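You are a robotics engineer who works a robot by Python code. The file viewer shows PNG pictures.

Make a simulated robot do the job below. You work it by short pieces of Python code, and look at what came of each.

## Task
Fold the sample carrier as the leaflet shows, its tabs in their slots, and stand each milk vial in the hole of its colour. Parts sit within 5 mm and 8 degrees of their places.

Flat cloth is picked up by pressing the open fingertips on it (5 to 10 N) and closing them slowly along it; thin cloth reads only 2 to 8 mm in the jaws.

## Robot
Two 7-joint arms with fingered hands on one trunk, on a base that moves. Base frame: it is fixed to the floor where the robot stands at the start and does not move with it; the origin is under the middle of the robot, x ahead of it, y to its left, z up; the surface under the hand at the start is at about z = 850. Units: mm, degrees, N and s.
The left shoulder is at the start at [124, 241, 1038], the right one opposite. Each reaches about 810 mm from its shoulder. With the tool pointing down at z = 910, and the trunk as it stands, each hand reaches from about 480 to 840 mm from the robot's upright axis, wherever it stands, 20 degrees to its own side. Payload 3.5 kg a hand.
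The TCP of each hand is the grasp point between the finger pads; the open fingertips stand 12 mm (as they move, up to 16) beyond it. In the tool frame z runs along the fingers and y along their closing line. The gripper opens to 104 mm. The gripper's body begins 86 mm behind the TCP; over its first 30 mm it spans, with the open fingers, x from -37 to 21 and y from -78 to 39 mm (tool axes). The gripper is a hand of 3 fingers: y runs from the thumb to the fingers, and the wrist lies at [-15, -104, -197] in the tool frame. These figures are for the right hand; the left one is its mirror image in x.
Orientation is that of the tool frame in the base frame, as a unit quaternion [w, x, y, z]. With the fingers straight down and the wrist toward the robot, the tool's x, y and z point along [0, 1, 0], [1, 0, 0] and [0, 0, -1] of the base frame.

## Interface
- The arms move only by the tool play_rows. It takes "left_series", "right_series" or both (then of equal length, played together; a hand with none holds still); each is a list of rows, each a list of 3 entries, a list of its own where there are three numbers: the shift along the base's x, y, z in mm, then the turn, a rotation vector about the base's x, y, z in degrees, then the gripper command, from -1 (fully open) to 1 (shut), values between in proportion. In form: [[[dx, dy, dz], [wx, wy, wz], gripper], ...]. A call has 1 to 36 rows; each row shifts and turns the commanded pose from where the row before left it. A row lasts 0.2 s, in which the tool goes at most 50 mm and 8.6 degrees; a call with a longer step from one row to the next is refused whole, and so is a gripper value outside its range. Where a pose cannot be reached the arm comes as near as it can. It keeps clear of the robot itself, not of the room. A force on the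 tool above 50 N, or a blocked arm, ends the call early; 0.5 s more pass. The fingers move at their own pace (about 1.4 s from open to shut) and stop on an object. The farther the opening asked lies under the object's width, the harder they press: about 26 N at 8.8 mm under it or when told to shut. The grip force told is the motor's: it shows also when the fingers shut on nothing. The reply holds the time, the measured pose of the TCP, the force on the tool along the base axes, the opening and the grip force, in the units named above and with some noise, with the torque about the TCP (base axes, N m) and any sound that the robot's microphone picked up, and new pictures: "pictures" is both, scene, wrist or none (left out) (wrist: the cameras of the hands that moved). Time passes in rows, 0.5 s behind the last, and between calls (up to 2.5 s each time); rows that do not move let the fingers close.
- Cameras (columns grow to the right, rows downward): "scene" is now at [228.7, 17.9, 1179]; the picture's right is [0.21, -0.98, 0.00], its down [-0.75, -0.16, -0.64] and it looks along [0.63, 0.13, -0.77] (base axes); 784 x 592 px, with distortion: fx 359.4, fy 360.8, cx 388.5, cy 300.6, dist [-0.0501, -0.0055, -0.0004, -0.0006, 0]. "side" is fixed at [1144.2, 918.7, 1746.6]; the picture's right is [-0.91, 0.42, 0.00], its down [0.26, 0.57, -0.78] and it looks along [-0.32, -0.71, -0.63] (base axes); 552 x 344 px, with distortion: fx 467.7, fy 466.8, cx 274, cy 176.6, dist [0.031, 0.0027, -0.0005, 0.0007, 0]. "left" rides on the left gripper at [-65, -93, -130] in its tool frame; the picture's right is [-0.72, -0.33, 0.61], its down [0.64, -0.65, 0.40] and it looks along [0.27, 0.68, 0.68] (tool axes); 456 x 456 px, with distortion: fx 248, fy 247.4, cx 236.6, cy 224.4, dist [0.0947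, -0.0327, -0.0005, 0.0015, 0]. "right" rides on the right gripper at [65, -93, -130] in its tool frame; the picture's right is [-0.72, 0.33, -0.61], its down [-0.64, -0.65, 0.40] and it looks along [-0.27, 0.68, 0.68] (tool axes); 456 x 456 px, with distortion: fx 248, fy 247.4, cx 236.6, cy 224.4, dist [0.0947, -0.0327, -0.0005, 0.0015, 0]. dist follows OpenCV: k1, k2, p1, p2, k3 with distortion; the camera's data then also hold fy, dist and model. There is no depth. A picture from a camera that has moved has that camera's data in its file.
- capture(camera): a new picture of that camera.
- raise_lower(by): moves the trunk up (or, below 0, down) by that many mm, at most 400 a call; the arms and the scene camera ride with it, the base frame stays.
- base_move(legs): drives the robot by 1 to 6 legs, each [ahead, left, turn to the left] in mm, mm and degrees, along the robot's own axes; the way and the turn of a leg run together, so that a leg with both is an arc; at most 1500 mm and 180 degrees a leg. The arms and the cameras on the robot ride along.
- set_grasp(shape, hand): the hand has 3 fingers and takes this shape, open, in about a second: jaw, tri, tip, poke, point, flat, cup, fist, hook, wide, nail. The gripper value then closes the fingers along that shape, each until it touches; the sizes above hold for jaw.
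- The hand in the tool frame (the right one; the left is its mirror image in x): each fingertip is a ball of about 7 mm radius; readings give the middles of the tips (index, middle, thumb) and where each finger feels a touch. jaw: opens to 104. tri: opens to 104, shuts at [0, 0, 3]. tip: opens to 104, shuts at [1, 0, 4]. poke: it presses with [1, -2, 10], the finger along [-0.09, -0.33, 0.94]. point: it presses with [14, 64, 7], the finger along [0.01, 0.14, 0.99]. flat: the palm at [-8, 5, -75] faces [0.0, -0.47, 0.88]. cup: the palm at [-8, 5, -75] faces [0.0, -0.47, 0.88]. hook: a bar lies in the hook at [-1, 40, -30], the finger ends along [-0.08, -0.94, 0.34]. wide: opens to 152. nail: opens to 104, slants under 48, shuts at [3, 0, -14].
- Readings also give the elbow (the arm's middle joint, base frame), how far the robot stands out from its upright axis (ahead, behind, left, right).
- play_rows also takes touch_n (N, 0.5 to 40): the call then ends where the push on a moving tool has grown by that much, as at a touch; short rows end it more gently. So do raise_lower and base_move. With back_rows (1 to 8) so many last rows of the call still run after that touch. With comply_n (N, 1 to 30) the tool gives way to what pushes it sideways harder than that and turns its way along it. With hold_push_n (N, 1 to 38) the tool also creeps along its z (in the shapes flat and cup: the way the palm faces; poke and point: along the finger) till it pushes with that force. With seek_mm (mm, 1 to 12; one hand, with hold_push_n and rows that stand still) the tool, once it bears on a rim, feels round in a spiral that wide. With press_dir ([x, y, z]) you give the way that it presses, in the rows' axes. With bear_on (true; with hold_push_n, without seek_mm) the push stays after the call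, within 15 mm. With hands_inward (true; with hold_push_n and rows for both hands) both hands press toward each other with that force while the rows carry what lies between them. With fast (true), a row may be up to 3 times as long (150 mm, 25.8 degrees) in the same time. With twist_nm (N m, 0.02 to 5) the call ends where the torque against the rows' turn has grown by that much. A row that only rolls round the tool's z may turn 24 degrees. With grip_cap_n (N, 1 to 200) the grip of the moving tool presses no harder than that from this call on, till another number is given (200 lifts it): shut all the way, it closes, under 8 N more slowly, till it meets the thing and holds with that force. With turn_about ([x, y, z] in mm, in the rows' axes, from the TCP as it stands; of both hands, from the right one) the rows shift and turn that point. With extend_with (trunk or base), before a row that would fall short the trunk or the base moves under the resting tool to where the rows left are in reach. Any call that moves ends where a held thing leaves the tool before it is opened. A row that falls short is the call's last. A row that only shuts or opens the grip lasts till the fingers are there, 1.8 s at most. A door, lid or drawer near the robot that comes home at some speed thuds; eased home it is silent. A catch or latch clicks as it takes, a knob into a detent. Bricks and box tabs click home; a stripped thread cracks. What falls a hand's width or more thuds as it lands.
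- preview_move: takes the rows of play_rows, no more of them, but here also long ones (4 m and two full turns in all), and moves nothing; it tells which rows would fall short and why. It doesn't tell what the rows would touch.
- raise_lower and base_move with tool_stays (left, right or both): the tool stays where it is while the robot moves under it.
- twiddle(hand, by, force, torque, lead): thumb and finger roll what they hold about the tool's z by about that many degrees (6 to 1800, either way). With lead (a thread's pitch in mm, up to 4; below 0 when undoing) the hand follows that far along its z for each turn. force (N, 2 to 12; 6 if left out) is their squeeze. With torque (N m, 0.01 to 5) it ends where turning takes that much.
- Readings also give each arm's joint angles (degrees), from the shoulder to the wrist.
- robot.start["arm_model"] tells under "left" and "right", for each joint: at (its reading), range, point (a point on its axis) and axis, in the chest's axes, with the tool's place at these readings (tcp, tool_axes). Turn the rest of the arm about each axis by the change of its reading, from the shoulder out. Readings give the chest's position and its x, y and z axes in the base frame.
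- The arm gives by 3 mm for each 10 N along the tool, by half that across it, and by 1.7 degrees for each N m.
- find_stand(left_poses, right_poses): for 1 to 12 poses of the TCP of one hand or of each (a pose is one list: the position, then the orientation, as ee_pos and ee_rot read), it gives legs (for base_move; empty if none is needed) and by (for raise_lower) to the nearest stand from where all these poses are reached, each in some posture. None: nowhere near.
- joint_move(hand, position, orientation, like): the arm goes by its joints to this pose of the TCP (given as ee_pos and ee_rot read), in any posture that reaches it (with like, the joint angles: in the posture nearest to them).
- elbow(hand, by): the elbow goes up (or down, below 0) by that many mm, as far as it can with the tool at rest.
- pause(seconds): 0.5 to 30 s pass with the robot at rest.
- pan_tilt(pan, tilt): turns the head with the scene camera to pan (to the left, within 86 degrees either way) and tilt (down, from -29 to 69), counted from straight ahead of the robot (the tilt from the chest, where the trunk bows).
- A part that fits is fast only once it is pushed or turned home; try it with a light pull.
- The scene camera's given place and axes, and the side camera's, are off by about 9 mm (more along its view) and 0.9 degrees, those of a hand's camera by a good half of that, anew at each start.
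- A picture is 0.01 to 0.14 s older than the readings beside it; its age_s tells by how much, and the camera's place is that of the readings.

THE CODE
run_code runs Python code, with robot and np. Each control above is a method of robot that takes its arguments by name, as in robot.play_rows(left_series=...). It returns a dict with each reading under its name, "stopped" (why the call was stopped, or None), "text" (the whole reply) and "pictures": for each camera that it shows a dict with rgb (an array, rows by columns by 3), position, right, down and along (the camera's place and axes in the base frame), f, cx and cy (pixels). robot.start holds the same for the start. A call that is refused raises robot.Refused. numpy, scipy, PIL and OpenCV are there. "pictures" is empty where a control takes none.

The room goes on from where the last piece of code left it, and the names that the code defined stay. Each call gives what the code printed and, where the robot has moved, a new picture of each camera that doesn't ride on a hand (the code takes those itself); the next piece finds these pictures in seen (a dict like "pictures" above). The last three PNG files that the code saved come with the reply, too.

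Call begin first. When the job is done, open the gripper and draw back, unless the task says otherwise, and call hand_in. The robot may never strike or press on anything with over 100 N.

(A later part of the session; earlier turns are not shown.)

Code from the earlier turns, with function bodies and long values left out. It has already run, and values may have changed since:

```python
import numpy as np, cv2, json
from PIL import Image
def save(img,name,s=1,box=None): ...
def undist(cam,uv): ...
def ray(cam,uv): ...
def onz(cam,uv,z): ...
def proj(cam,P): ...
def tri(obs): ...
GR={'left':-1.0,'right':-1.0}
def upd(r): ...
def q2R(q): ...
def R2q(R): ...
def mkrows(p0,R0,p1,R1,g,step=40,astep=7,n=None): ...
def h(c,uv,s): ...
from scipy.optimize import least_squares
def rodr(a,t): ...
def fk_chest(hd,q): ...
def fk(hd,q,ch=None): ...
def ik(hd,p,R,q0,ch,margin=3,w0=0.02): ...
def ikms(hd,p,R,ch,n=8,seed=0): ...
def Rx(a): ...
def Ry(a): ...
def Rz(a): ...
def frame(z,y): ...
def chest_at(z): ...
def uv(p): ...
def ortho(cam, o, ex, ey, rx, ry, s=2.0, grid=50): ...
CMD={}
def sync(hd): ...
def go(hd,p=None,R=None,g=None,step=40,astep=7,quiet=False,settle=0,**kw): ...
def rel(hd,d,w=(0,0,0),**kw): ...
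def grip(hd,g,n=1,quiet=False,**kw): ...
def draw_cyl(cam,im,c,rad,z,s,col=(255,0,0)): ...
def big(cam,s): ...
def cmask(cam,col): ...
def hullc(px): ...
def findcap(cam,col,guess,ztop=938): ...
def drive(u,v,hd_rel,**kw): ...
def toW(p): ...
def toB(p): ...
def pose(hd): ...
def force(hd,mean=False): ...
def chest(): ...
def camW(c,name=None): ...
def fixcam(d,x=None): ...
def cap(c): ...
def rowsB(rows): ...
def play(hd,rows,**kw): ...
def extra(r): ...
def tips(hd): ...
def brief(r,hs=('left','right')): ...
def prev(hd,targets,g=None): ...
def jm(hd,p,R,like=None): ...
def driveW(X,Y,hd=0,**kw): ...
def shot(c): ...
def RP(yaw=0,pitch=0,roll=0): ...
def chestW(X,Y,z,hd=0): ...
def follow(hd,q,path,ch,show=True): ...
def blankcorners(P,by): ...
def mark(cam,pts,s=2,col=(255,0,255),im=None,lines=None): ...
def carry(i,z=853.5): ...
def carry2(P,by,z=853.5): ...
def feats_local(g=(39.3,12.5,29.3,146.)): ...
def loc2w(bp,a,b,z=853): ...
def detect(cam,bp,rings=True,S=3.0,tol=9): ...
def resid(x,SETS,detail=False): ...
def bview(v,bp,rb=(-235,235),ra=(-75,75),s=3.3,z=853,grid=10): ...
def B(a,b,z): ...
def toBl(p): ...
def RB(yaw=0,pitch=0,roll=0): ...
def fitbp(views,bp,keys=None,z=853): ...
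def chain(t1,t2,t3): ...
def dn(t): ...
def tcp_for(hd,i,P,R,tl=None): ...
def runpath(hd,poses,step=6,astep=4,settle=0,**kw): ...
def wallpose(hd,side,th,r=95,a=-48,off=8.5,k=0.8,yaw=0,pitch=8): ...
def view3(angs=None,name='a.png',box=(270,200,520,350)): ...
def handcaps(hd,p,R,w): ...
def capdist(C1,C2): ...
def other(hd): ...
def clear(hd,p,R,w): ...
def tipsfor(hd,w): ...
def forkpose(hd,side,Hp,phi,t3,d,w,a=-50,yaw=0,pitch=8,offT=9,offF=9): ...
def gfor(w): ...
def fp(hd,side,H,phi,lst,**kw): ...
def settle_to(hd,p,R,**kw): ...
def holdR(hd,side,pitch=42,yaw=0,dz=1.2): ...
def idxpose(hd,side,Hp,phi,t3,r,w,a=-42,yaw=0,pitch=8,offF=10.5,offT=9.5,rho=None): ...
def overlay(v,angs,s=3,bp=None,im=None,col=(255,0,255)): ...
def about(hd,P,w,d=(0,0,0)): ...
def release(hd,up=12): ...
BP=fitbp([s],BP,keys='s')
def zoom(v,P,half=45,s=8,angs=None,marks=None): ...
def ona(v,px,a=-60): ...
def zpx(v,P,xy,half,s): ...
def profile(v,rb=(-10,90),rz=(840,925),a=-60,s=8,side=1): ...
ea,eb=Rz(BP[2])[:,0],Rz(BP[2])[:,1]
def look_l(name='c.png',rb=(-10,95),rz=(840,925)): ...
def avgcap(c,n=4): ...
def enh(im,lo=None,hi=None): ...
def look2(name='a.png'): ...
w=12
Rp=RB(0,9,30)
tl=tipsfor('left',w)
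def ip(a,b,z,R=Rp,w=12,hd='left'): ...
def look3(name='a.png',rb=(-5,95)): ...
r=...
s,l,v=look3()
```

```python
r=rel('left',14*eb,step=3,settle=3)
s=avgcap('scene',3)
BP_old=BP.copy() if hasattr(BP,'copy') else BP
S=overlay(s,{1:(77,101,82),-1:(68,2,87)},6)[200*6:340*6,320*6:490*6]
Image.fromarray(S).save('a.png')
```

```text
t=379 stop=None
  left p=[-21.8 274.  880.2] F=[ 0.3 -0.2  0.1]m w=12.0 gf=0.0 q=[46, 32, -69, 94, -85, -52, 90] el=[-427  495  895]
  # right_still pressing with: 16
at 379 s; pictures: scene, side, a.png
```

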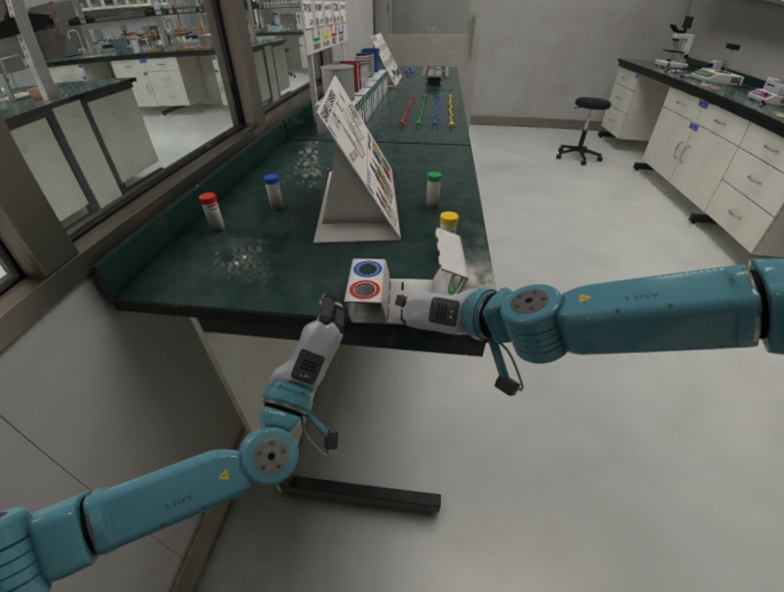

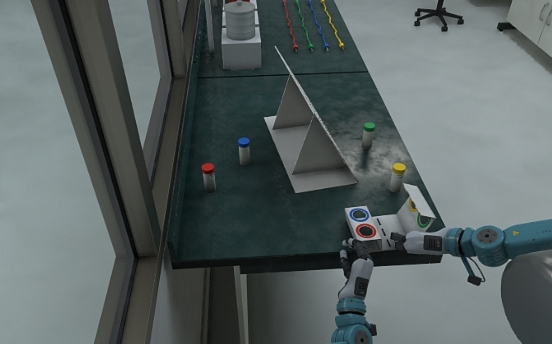

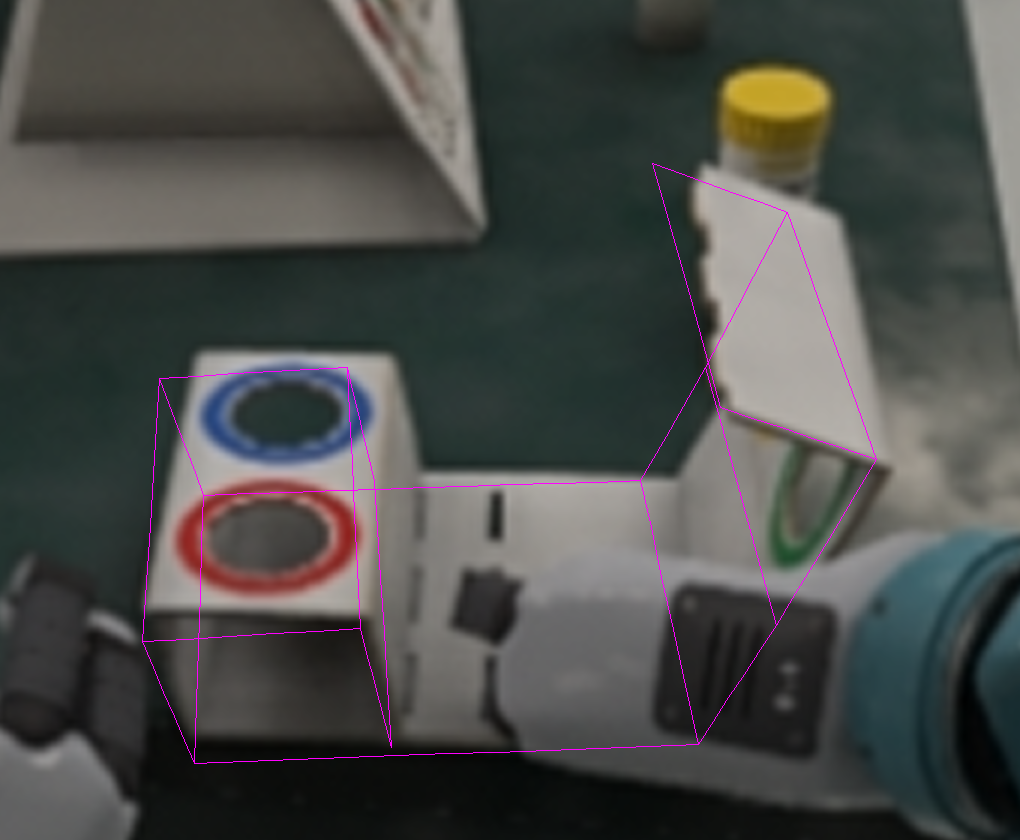

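```python
def upx(c,r,o=(320,200),k=6): return np.array([(c+0.5)/k-0.5+o[0],(r+0.5)/k-0.5+o[1]])
def fitman(s,obs,bp):
    f=lambda x:np.concatenate([proj(s,[loc2w(x,*P)])[0]-p for P,p in obs])
    q=least_squares(f,bp);print('bp',q.x.round(1),'res',q.fun.round(1));return q.x
obs=[((39,-12.3,853),upx(497,515)),((-39,11.6,853),upx(408,683)),((39,11.6,853),upx(419,510)),((60,-69.5,853),upx(677,477)),((0,11.6,853),upx(414,591))]
BP=fitman(s,obs,BP);ea,eb=Rz(BP[2])[:,0],Rz(BP[2])[:,1]
for z in(895,897,899):
    print(z,[toBl(onz(s,upx(*p),z)).round(1) for p in((287,413),(267,537))])
s,l,v=look3()
Image.fromarray(overlay(s,{1:(77,101,82),-1:(68,2,87)},6)[200*6:340*6,320*6:490*6]).save('b.png')
```

```text
bp [ 54.3 171.6   4.9] res [-0.1 -0.2  0.  -0.3  0.1  0.3  0.   0.1  0.   0.2]
895 [array([ 30.9,  50.7, 895. ]), array([-27.8,  51. , 895. ])]
897 [array([ 28.1,  50.4, 897. ]), array([-30.2,  50.7, 897. ])]
899 [array([ 25.3,  50. , 899. ]), array([-32.7,  50.3, 899. ])]
at 379 s; pictures: a.png, b.png
```

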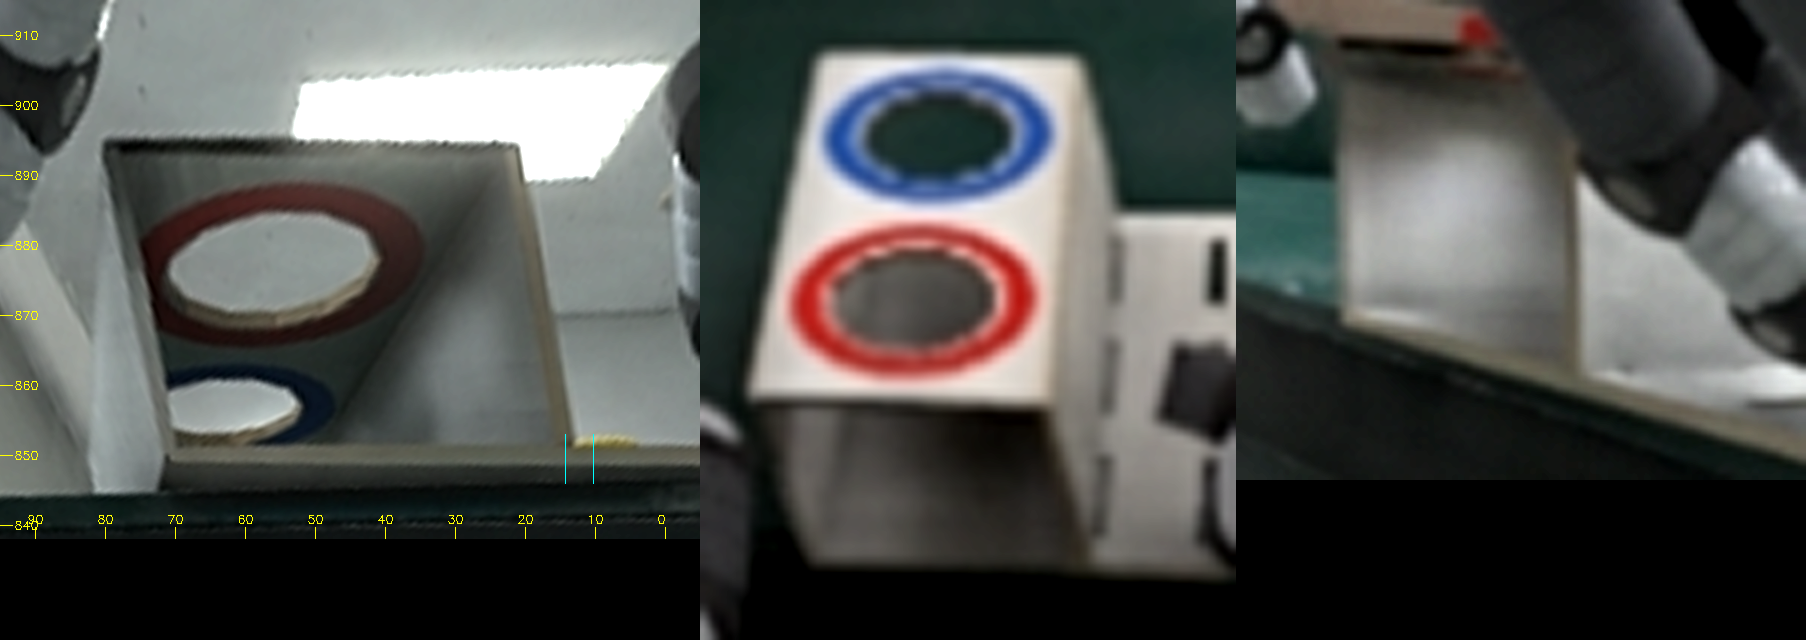

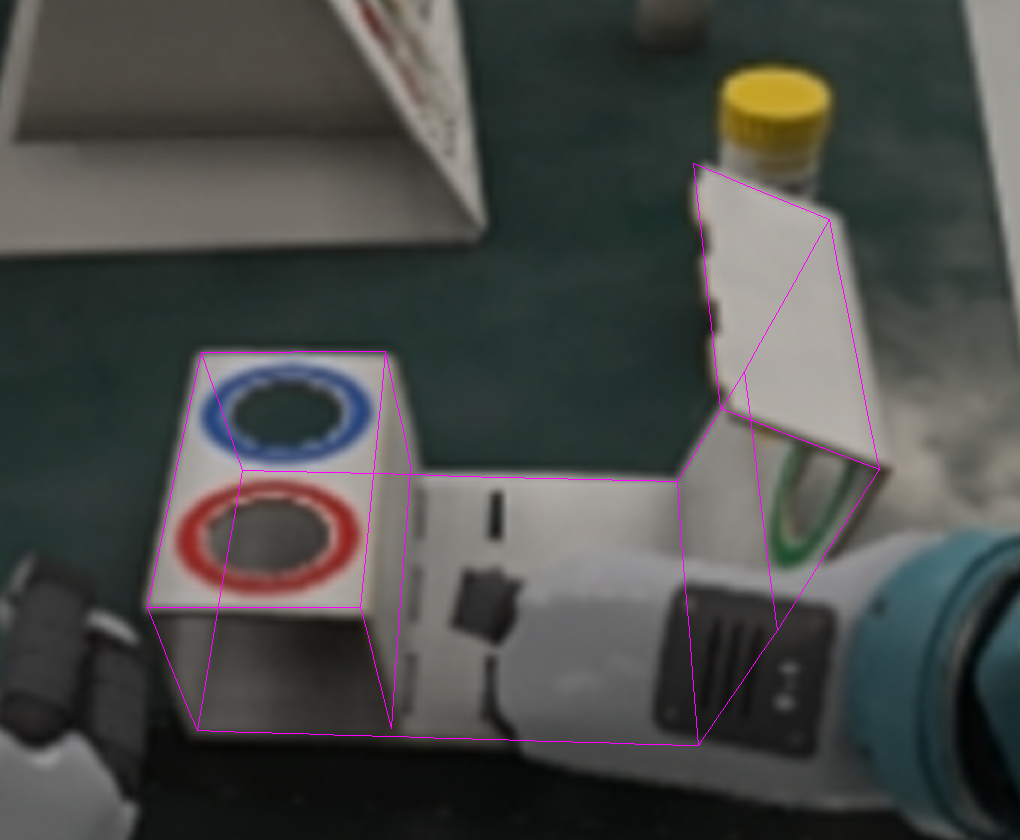

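```python
def ringc(s,col,z,a0,b0,R=30):
    im=ortho(s,B(0,0,z),ea,eb,(a0-R,a0+R),(b0-R,b0+R),s=4,grid=0)
    return im
im=ringc(s,'blue',896.5,28.8,50);print(im.shape)
Image.fromarray(im).save('a.png')
```

```text
(240, 240, 3)
at 379 s; pictures: a.png
```

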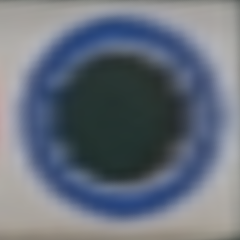

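```python
def ringpos(s,col,z,a0,b0,R=32,k=4):
    im=ortho(s,B(0,0,z),ea,eb,(a0-R,a0+R),(b0-R,b0+R),s=k,grid=0).astype(float)
    r_,g_,b_=im[...,0],im[...,1],im[...,2]
    c={'blue':b_-r_,'red':r_-g_,'green':g_-r_,'yellow':(r_+g_)/2-b_}[col]
    if col=='green': c=np.where(g_>70,c,0)
    m=c>0.55*np.percentile(c,92)
    yy,xx=np.nonzero(m);A=a0-R+xx/k;Bq=b0+R-yy/k
    q=least_squares(lambda x:np.hypot(A-x[0],Bq-x[1])-x[2],[a0,b0,23],loss='cauchy',f_scale=2)
    return q.x
def slotpos(s,a0=39,b0=-12.3,k=4):
    im=ortho(s,B(0,0,853),ea,eb,(a0-17,a0+17),(b0-8,b0+8),s=k,grid=0).astype(float).mean(2)
    wgt=np.clip(np.percentile(im,70)*0.8-im,0,None);yy,xx=np.mgrid[:im.shape[0],:im.shape[1]]
    return np.array([a0-17+(wgt*xx).sum()/wgt.sum()/k,b0+8-(wgt*yy).sum()/wgt.sum()/k])
def leanL(s=None,z=896.5):
    s=s or avgcap('scene',3)
    bl=ringpos(s,'blue',z,28.8,48);rd=ringpos(s,'red',z,-28.8,48);sl=slotpos(s)
    d=bl[:2]-rd[:2];d/=np.linalg.norm(d);n=np.array([-d[1],d[0]])
    off=(bl[:2]-sl)@n-12.3
    print('ring b %.1f | yaw %.1f slot %s blue %s red %s'%(off,np.degrees(np.arctan2(d[1],d[0])),sl.round(1),bl.round(1),rd.round(1)));return off
leanL()
w=30;Rp=RB(0,9,38)
def tp(a,b,z,R=None,w=30,hd='left'): return B(a,b,z)-R@tipsfor(hd,w)[2]
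print([toBl(tp(-44,92,886,Rp)+Rp@t).round(1) for t in tipsfor('left',30)])
r=grip('right',GR['right'],n=10,hold_push_n=28,press_dir=[0,0,-1],bear_on=True)
r=runpath('left',[(CMD['left'][0]+[0,0,20],CMD['left'][1],gfor(30)),(tp(-44,108,888,Rp),Rp),(tp(-44,91,886,Rp),Rp)],step=6,settle=3);brief(r,('left',))
print([toBl(t).round(1) for t in tips('left')])
s,l,v=look3();leanL(s)
```

```text
ring b 50.4 | yaw 0.2 slot [ 37.1 -12.1] blue [29.6 50.6 21.9] red [-28.9  50.5  22.2]
[array([-38.1,  59.8, 917. ]), array([-36.6,  73. , 927.6]), array([-44.,  92., 886.])]
t=381 stop=None
  right p=[ 10.2 124.8 866. ] F=[ 0.  -3.9 26.1]m w=7.6 gf=0.0 q=[104, 32, -118, 98, -6, -21, 48] el=[-224 -239 1107]
     touch [[12.9, 137.9, 853.4], None, None]
  # right_still pressing with: 28
t=385 stop=None
  left p=[  4.5 243.2 905.7] F=[-0.  -0.2 -0.1]m w=28.8 gf=0.0 q=[53, 31, -70, 93, -83, -40, 87] el=[-397  498  911]
  # right_still pressing with: 28
[array([-37.7,  57.5, 917.9]), array([-35.7,  71.2, 928.2]), array([-43. ,  89.4, 887.5])]
ring b 50.0 | yaw -1.0 slot [ 37.7 -12. ] blue [29.9 50.5 21.7] red [-28.5  51.5  23.2]
at 385 s; pictures: scene, side, a.png
```

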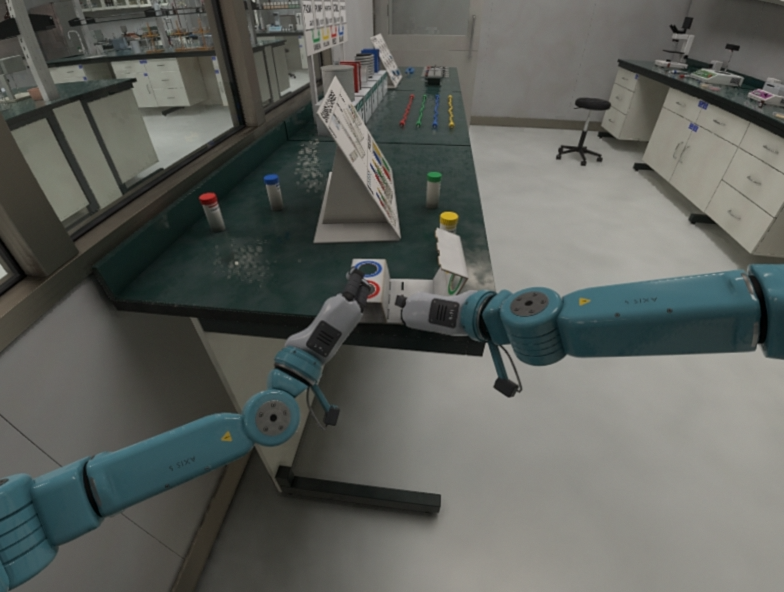

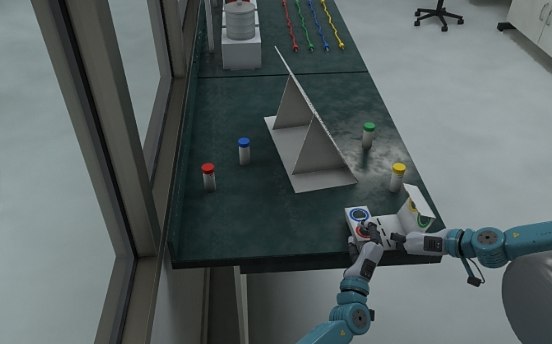

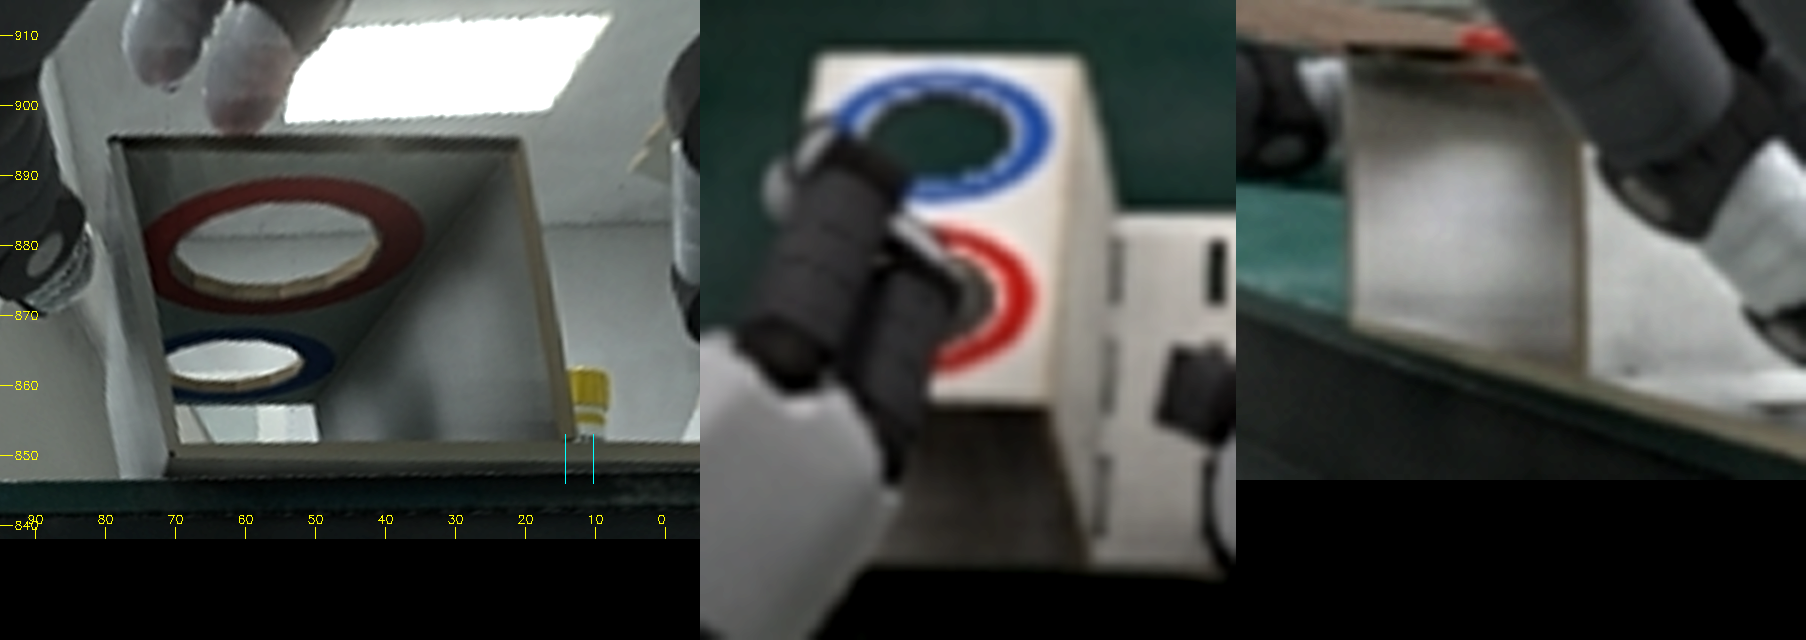

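```python
for i in range(12):
    r=rel('left',-1.5*eb,step=0.75,settle=3,quiet=True)
    F=force('left',True);print(toBl(tips('left')[2]).round(1),(Rz(-BP[2])@F).round(1),r['left_touch'],extra(r)[1:],r['stopped'],end=' ')
    o=leanL()
    if np.linalg.norm(F)>12 or o<40: break
s,l,v=look3()
```

```text
Traceback (most recent call last):
  File "code107", line 3, in <module>
    F=force('left',True);print(toBl(tips('left')[2]).round(1),(Rz(-BP[2])@F).round(1),r['left_touch'],extra(r)[1:],r['stopped'],end=' ')
                                                                                      ~^^^^^^^^^^^^^^
KeyError: 'left_touch'
at 386 s; pictures: scene, side
```

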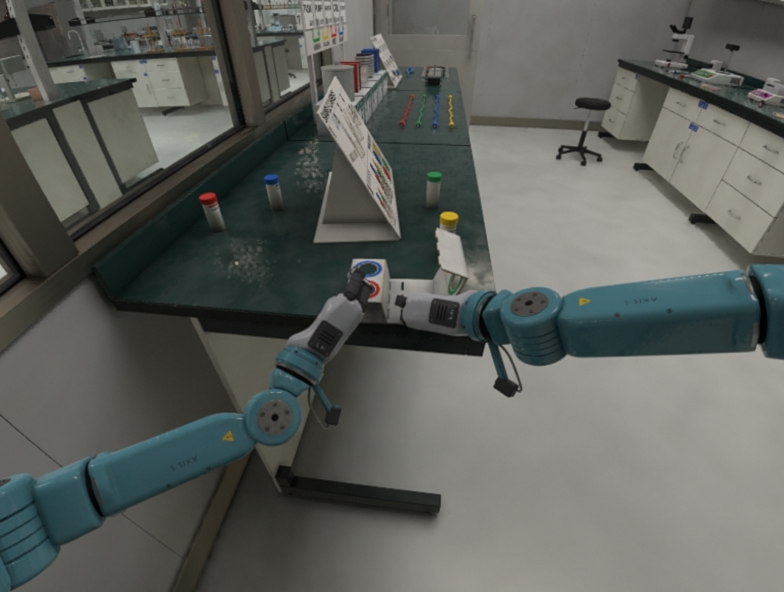

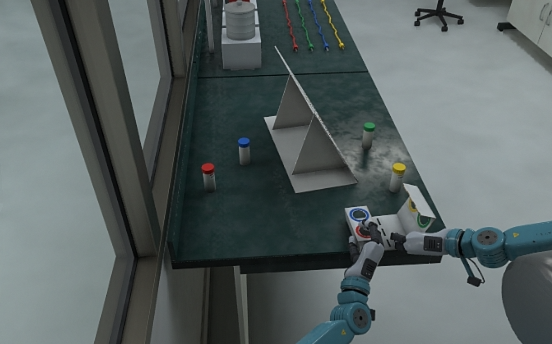

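```python
for i in range(12):
    r=rel('left',-1.5*eb,step=0.75,settle=3,quiet=True)
    F=force('left',True);print(toBl(tips('left')[2]).round(1),(Rz(-BP[2])@F).round(1),r.get('left_touch'),extra(r),r['stopped'],end=' ')
    o=leanL()
    if np.linalg.norm(F)>12 or o<40: break
s,l,v=look3()
```

```text
[-42.3  85.8 887.9] [-0.2  0.1  0.2] None ['right_still pressing with: 28'] None ring b 49.8 | yaw -2.2 slot [ 37.8 -12. ] blue [30.  50.4 21.8] red [-28.5  52.6  24.3]
[-40.5  85.8 886.5] [0.2 1.6 0.3] [None, None, [-4.1, -19.6, 1.6]] ['right_still pressing with: 28'] None ring b 49.9 | yaw -2.8 slot [ 37.6 -12. ] blue [29.8 50.7 21.9] red [-28.7  53.5  25.4]
[-43.4  85.2 885.8] [-0.5  3.5  0.3] [None, None, [-3.9, -19.2, 3.0]] ['right_still pressing with: 28'] None ring b 49.8 | yaw -3.4 slot [ 37.6 -12.1] blue [29.8 50.6 21.9] red [-28.7  54.1  25.9]
[-41.6  85.5 885. ] [-0.9  5.7 -0.2] [None, None, [-2.5, -18.9, 2.4]] ['right_still pressing with: 28'] None ring b 49.6 | yaw -4.7 slot [ 37.6 -12.1] blue [29.6 50.7 22. ] red [-29.   55.5  27.3]
[-42.3  84.4 884.9] [-0.6  7.3  0.4] [None, None, [-2.9, -19.0, 3.7]] ['right_still pressing with: 28'] None ring b 49.6 | yaw -4.8 slot [ 37.7 -12. ] blue [29.6 50.8 22.1] red [-29.1  55.7  27.5]
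[-42.3  83.8 884.5] [-0.3  8.6 -0.2] [None, None, [-3.0, -19.0, 4.3]] ['right_still pressing with: 28'] None ring b 49.5 | yaw -4.6 slot [ 37.8 -12. ] blue [29.6 50.6 22. ] red [-29.   55.3  27.2]
[-42.9  84.2 886.9] [-1.2 11.  -0. ] [None, None, [-2.9, -20.1, 3.1]] ['right_still pressing with: 28'] None ring b 50.2 | yaw -1.0 slot [ 37.9 -12.2] blue [29.7 50.4 22.1] red [-28.5  51.4  24.2]
[-40.7  82.9 885.7] [-1.3 13.1 -0.4] [None, None, [-2.5, -20.1, 2.6]] ['right_still pressing with: 28'] None ring b 50.3 | yaw -0.7 slot [ 37.8 -12.7] blue [30.1 50.  22.2] red [-28.1  50.8  23.9]
at 398 s; pictures: scene, side, a.png
```

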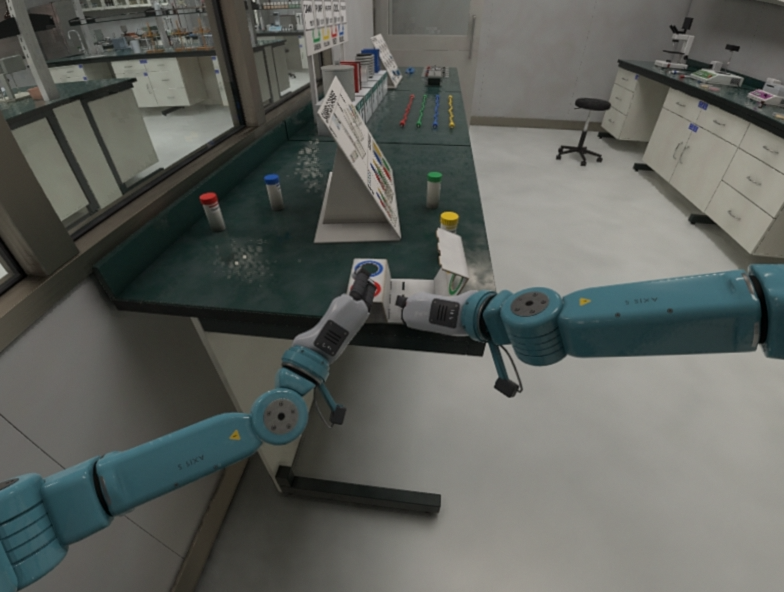

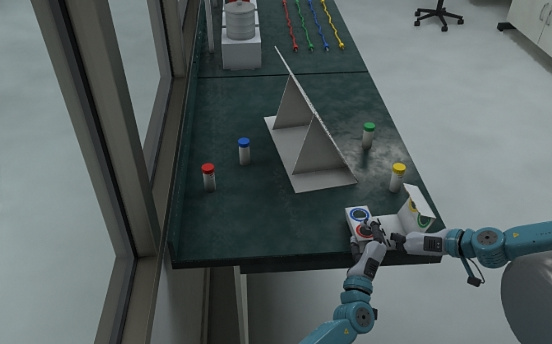

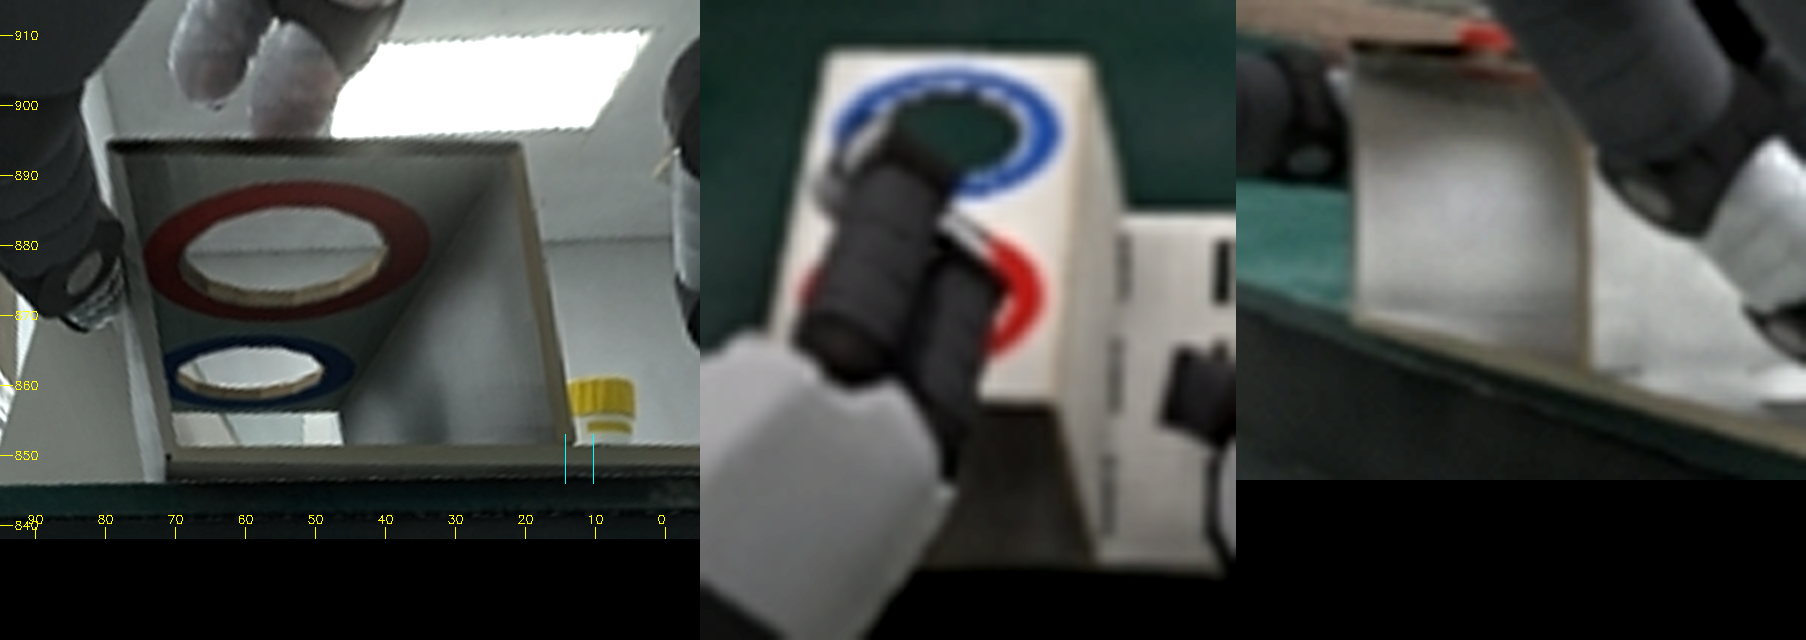

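```python
r=rel('left',18*eb,step=3,settle=2);sync('left')
R0=RB(0,2,0)
pin=B(-54,33.5,895.5)
print(clear('left',pin,R0,24),clear('left',B(-95,33.5,895.5),R0,24))
pv=[(CMD['left'][0]-48*ea,CMD['left'][1]),(B(-95,33.5,895.5),R0),(pin,R0)]
prev('left',pv)
r=runpath('left',[pv[0],(pv[1][0],R0,gfor(24))],step=10,settle=3);brief(r,('left',))
sync('left');r=settle_to('left',B(-80,33.5,895.5),R0,step=8)
s,l,v=look3();leanL(s)
print([toBl(t).round(1) for t in tips('left')])
```

```text
t=400 stop=None
  left p=[  3.9 246.7 904.4] F=[ 0.   0.7 -0.4]m w=29.8 gf=0.1 q=[52, 31, -69, 93, -83, -40, 87] el=[-402  497  912]
  # right_still pressing with: 28
(30.7, 3, 6) (31.4, 3, 4)
every row is in reach
t=403 stop=None
  left p=[-41.1 196.5 898. ] F=[-0.2 -0.2  0.1]m w=22.9 gf=0.1 q=[42, 13, -69, 82, -99, -70, 116] el=[-416  405  859]
  # right_still pressing with: 28
t=405 stop=None
  left p=[-29.  198.4 895.7] F=[-0.1  0.2  0.1]m w=22.9 gf=0.0 q=[44, 12, -69, 79, -99, -69, 118] el=[-409  404  860]
  # right_still pressing with: 28
ring b 50.2 | yaw -0.2 slot [ 37.7 -12.3] blue [30.1 50.2 21.9] red [-28.5  50.4  22.3]
[array([-76. ,  27.7, 914.1]), array([-75.8,  44.5, 914.4]), array([-78.5,  33.8, 875.9])]
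at 405 s; pictures: scene, side, a.png
```

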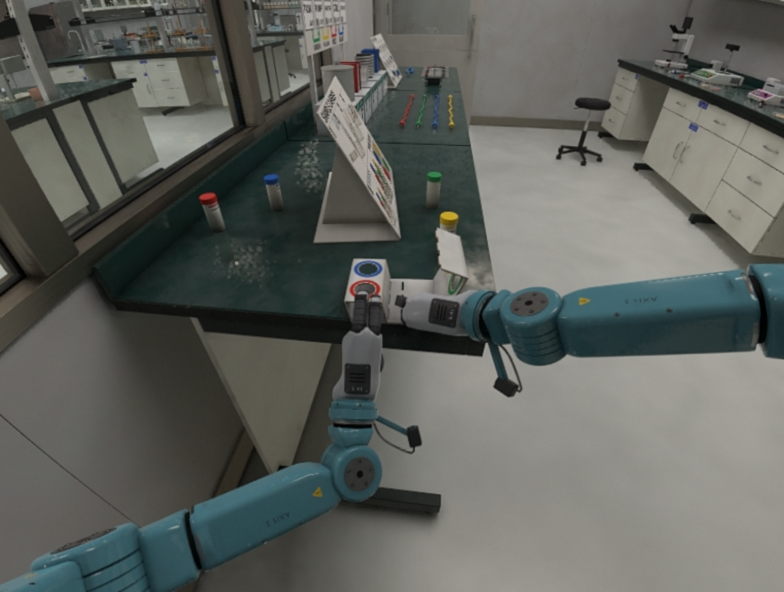

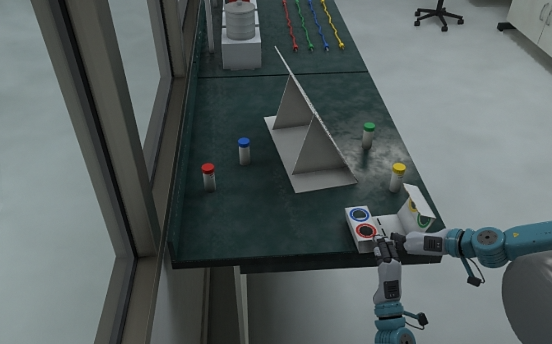

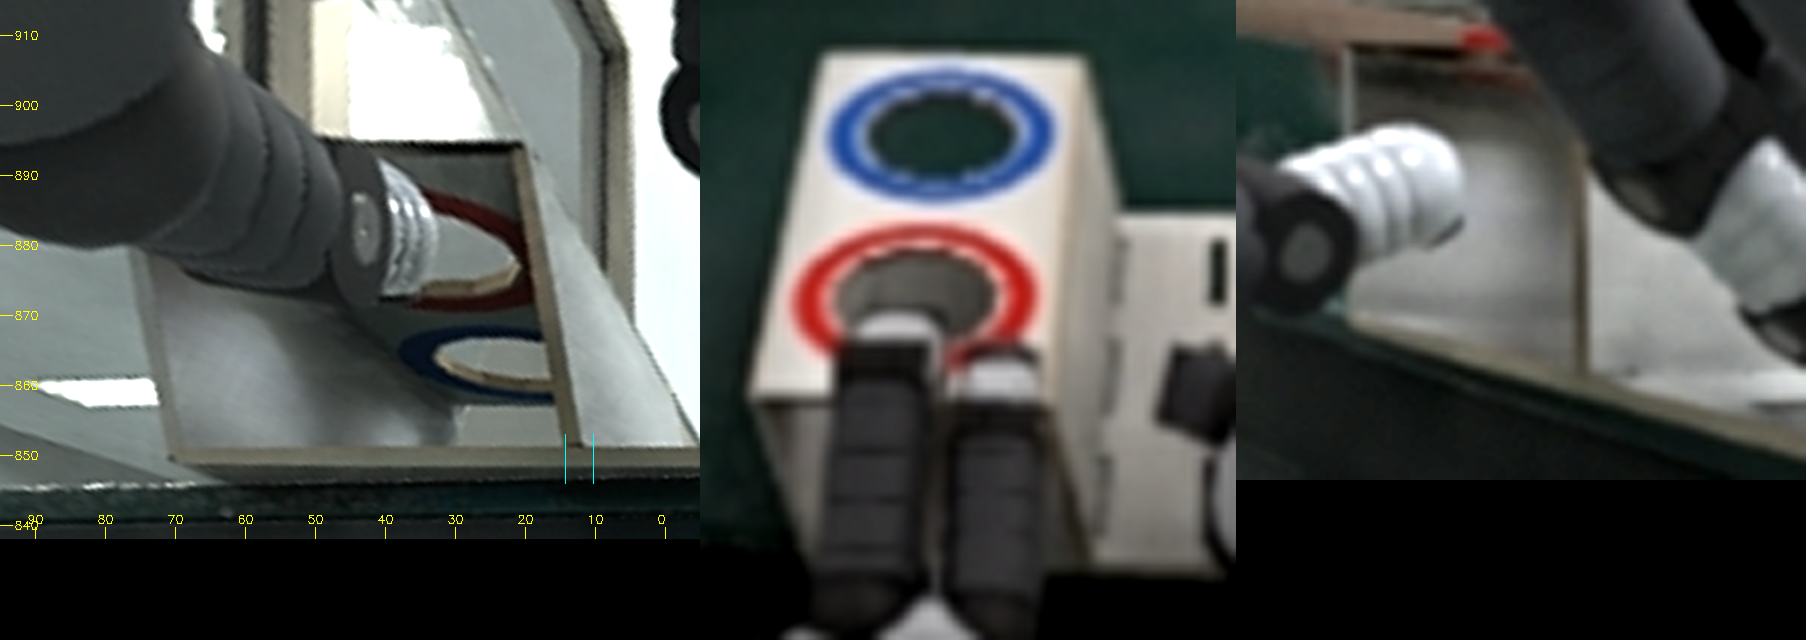

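```python
r=go('left',B(-53,34,895.0),R0,step=5,settle=2)
r=grip('left',1,n=6,grip_cap_n=20)
for i in range(10):
    r=rel('left',[0,0,1.0],step=0.5,settle=3,quiet=True)
    F=force('left',True);print(toBl(pose('left')[0]).round(1),(Rz(-BP[2])@F).round(1),r['left_gripper_width'],extra(r),r['stopped'],force('right').round(1))
    if F[2]<-9.5 or 'heard' in r['text']: break
s,l,v=look3()
```

```text
t=407 stop=None
  left p=[ -1.9 200.9 895. ] F=[-0.1 -0.1 -0.2]m w=22.9 gf=0.0 q=[47, 10, -68, 72, -99, -68, 122] el=[-391  392  871]
  # right_still pressing with: 28
t=409 stop=None
  left p=[ -1.3 200.6 895.3] F=[ 0.4 -0.6  0.9]m w=0.0 gf=19.7 q=[47, 10, -68, 71, -99, -68, 122] el=[-391  392  872]
     touch [[3.1, 200.4, 897.1], [1.6, 211.4, 897.1], [1.1, 201.8, 894.5]]
  # right_still pressing with: 28
[-52.3  33.8 895.8] [-0.2 -1.8  0.2] 0.0 ['right_still pressing with: 28'] None [-0.4 -3.8 27.9]
[-52.9  34.6 896.8] [-0.1 -0.7 -2. ] 0.0 ['right_still pressing with: 28'] None [-0.4 -3.4 28.1]
[-52.6  34.1 899.7] [ 1.1 -0.4 -0.2] 0.0 ['right_still pressing with: 28'] None [-0.7 -4.9 27.7]
[-52.5  34.3 899.7] [-0.2 -0.8 -0.6] 0.0 ['right_still pressing with: 28'] None [-0.4 -6.2 27.7]
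[-52.4  33.6 899.6] [-0.  -0.3 -0.6] 0.0 ['right_still pressing with: 28'] None [-0.4 -2.9 28. ]
[-52.   33.2 900.1] [-0.  -0.4 -1.1] 0.0 ['right_still pressing with: 28'] None [-0.5 -4.  27.8]
[-52.1  32.9 900.6] [-0.1 -0.2 -1.1] 0.0 ['right_still pressing with: 28'] None [ 0.3 -4.7 27.6]
[-52.1  34.7 903.2] [-0.4 -0.4 -1.5] 0.0 ['right_still pressing with: 28'] None [-0.5 -5.  29.8]
[-52.3  34.8 904.5] [-1.2 -0.1 -2.3] 0.0 ['right_still pressing with: 28'] None [ 0.6 -4.9 28.1]
[-51.1  32.9 904.7] [-0.9 -0.4 -2. ] 0.0 ['right_still pressing with: 28'] None [-0.5 -5.  28.8]
at 421 s; pictures: scene, side, a.png
```

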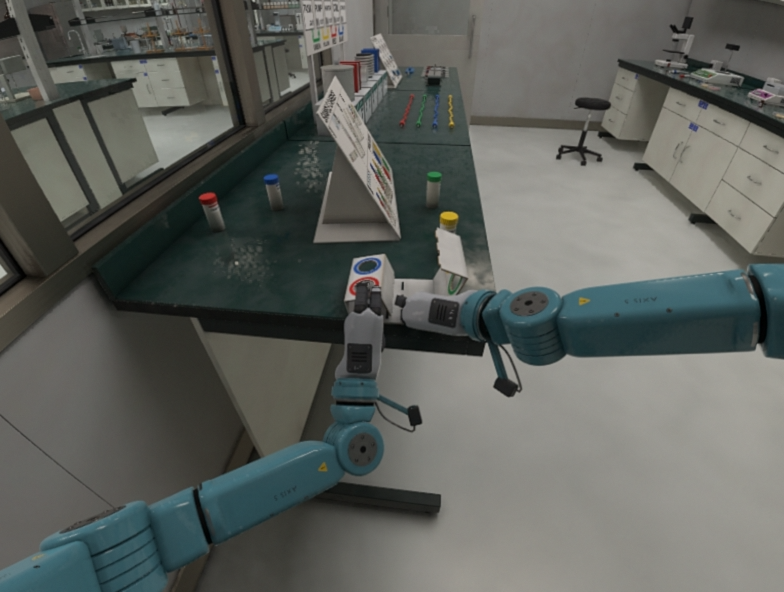

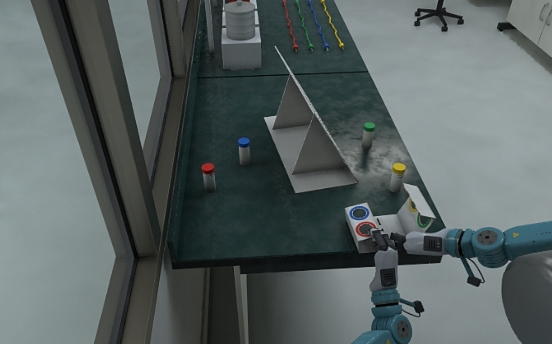

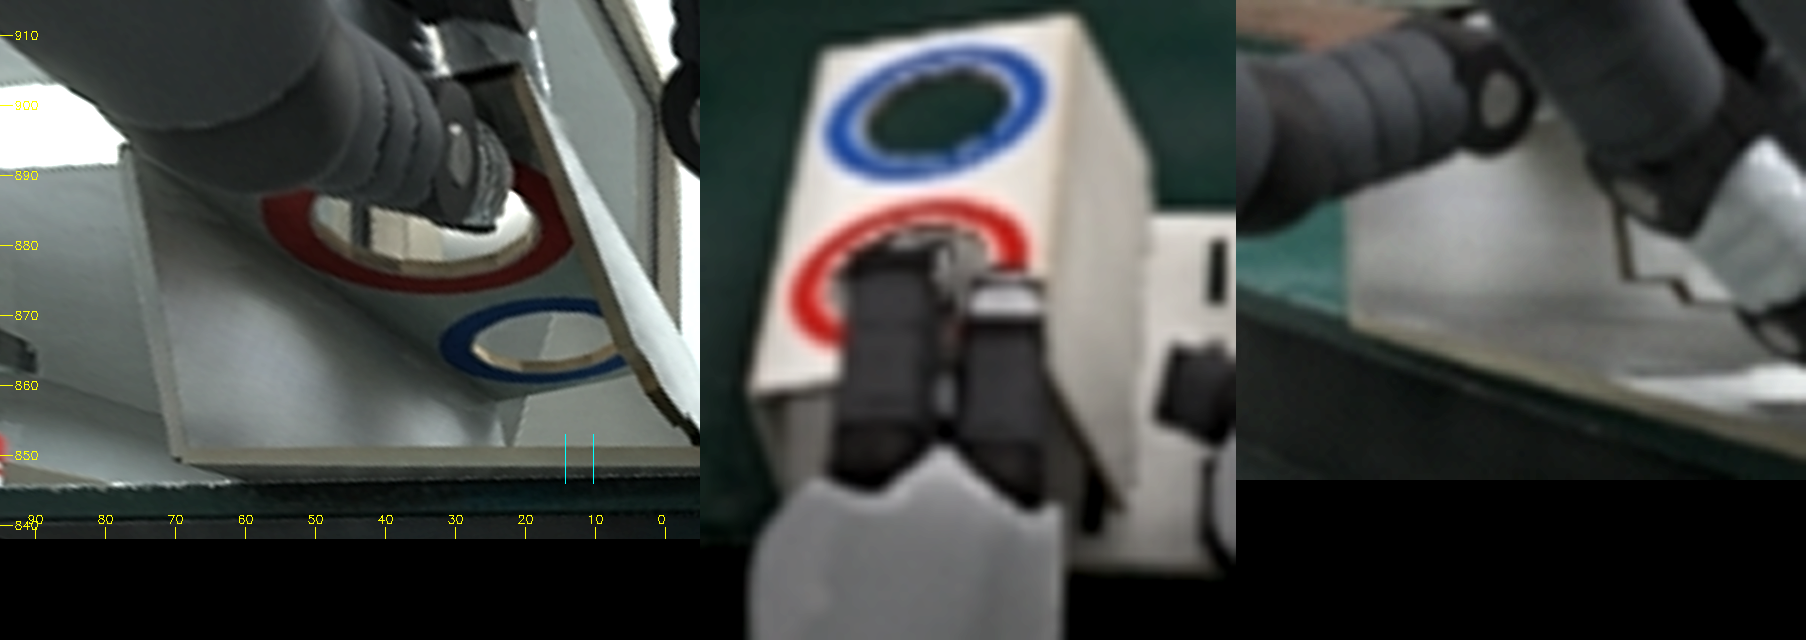

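```python
print(toBl(CMD['left'][0]))
r=runpath('left',[(B(-53,41.5,904),R0),(B(-53,41.5,899.5),R0)],step=1.5,settle=3);brief(r,('left',))
print(toBl(pose('left')[0]))
s,l,v=look3();leanL(s)
```

```text
[-53.  34. 905.]
t=424 stop=None
  left p=[ -1.2 209.4 899.6] F=[-0.  -1.8 -1.3]m w=0.0 gf=20.5 q=[47, 12, -69, 73, -97, -68, 122] el=[-390  403  873]
     touch [[4.4, 201.0, 902.5], [2.1, 221.4, 900.4], [0.6, 210.7, 899.6]]
  # right_still pressing with: 28
[-52.1  42.4 899.6]
ring b 56.5 | yaw 1.1 slot [ 37.9 -12. ] blue [33.3 56.7 21.6] red [-26.6  55.5  22.9]
at 423 s; pictures: scene, side, a.png
```

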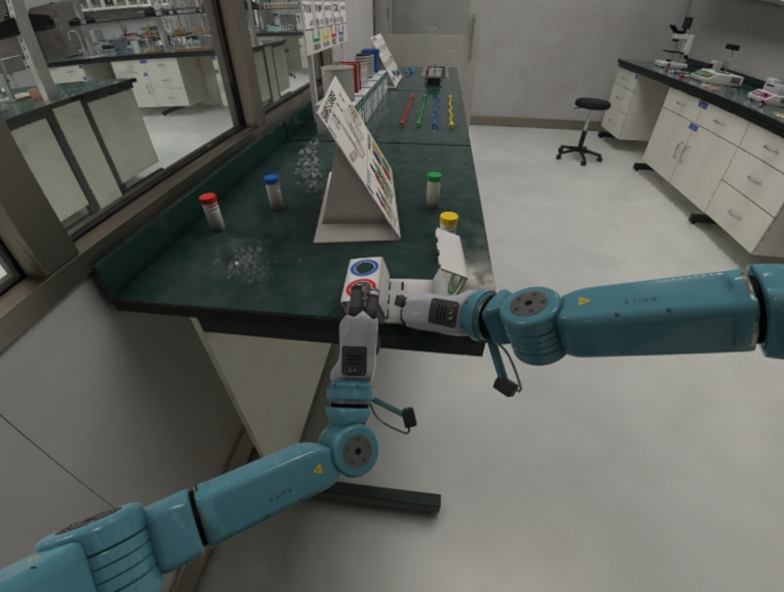

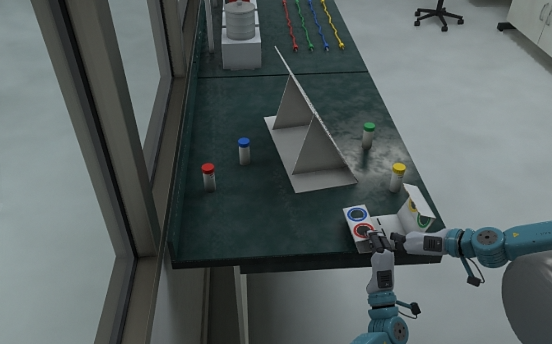

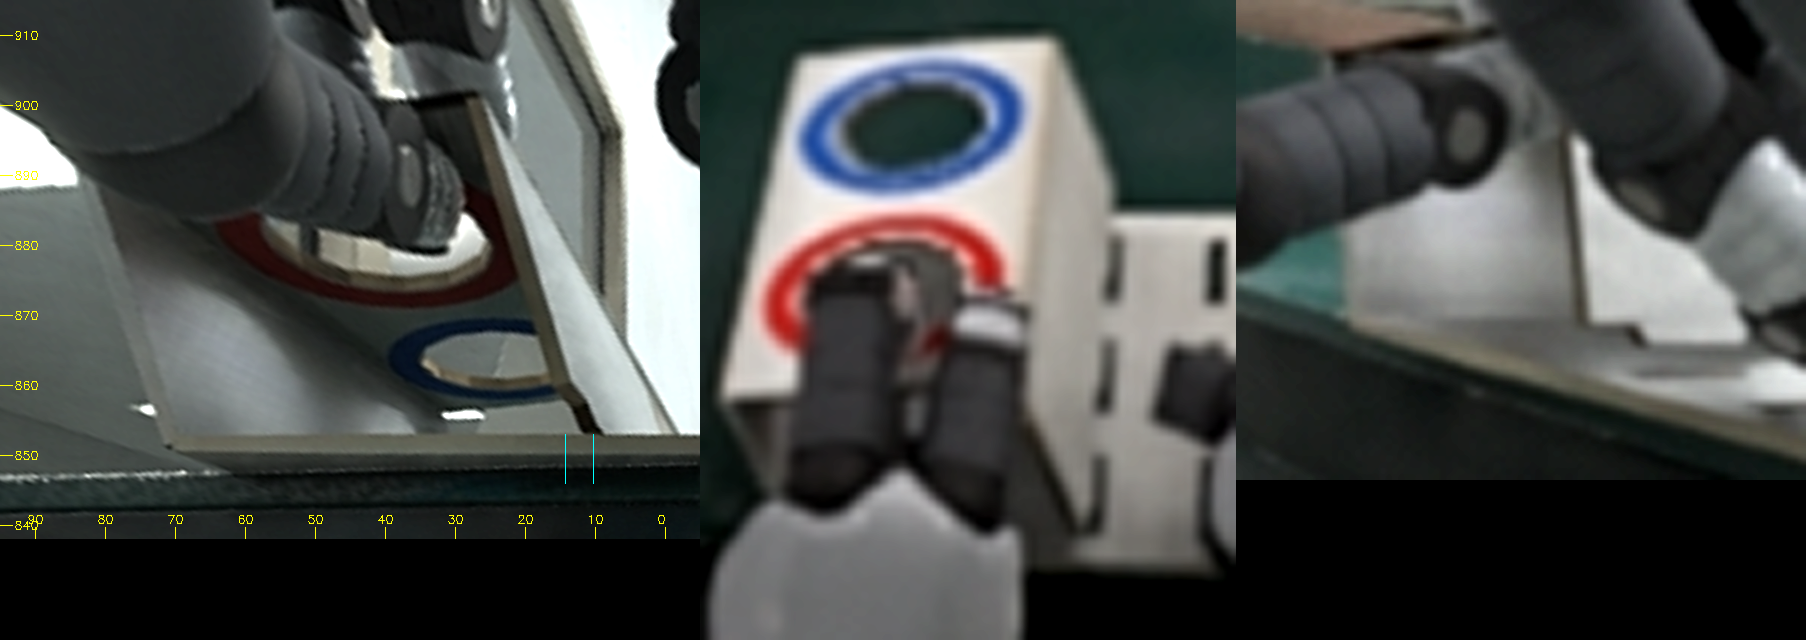

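```python
r=go('left',B(-53,43.5,898.5),R0,step=1,settle=1,quiet=True)
for i in range(9):
    r=rel('left',[0,0,-1.2],step=0.6,settle=3,quiet=True)
    F=force('left',True);print(toBl(pose('left')[0]).round(1),(Rz(-BP[2])@F).round(1),r['left_gripper_width'],extra(r),r['stopped'])
    if F[2]>6 or 'heard' in r['text']: break
s,l,v=look3();leanL(s)
```

```text
[-53.1  45.1 897. ] [ 0.5 -1.5 -0.7] 0.0 ['right_still pressing with: 28'] None
[-53.5  44.1 896.4] [-0.4 -0.9 -0.3] 0.0 ['right_still pressing with: 28'] None
[-53.7  43.9 895.9] [-0.5 -0.2  2.3] 0.0 ['right_still pressing with: 28'] None
[-52.7  43.3 896.2] [-0.5 -0.2  2.9] 0.0 ['right_still pressing with: 28'] None
[-52.7  43.2 895.9] [-0.3 -0.2  4.6] 0.0 ['right_still pressing with: 28'] None
[-51.8  44.9 895.1] [0.2 0.5 6.6] 0.0 ['right_still pressing with: 28'] None
ring b 59.4 | yaw 0.8 slot [ 37.5 -12. ] blue [29.3 59.5 21.2] red [-29.5  58.7  22. ]
at 434 s; pictures: scene, side, a.png
```

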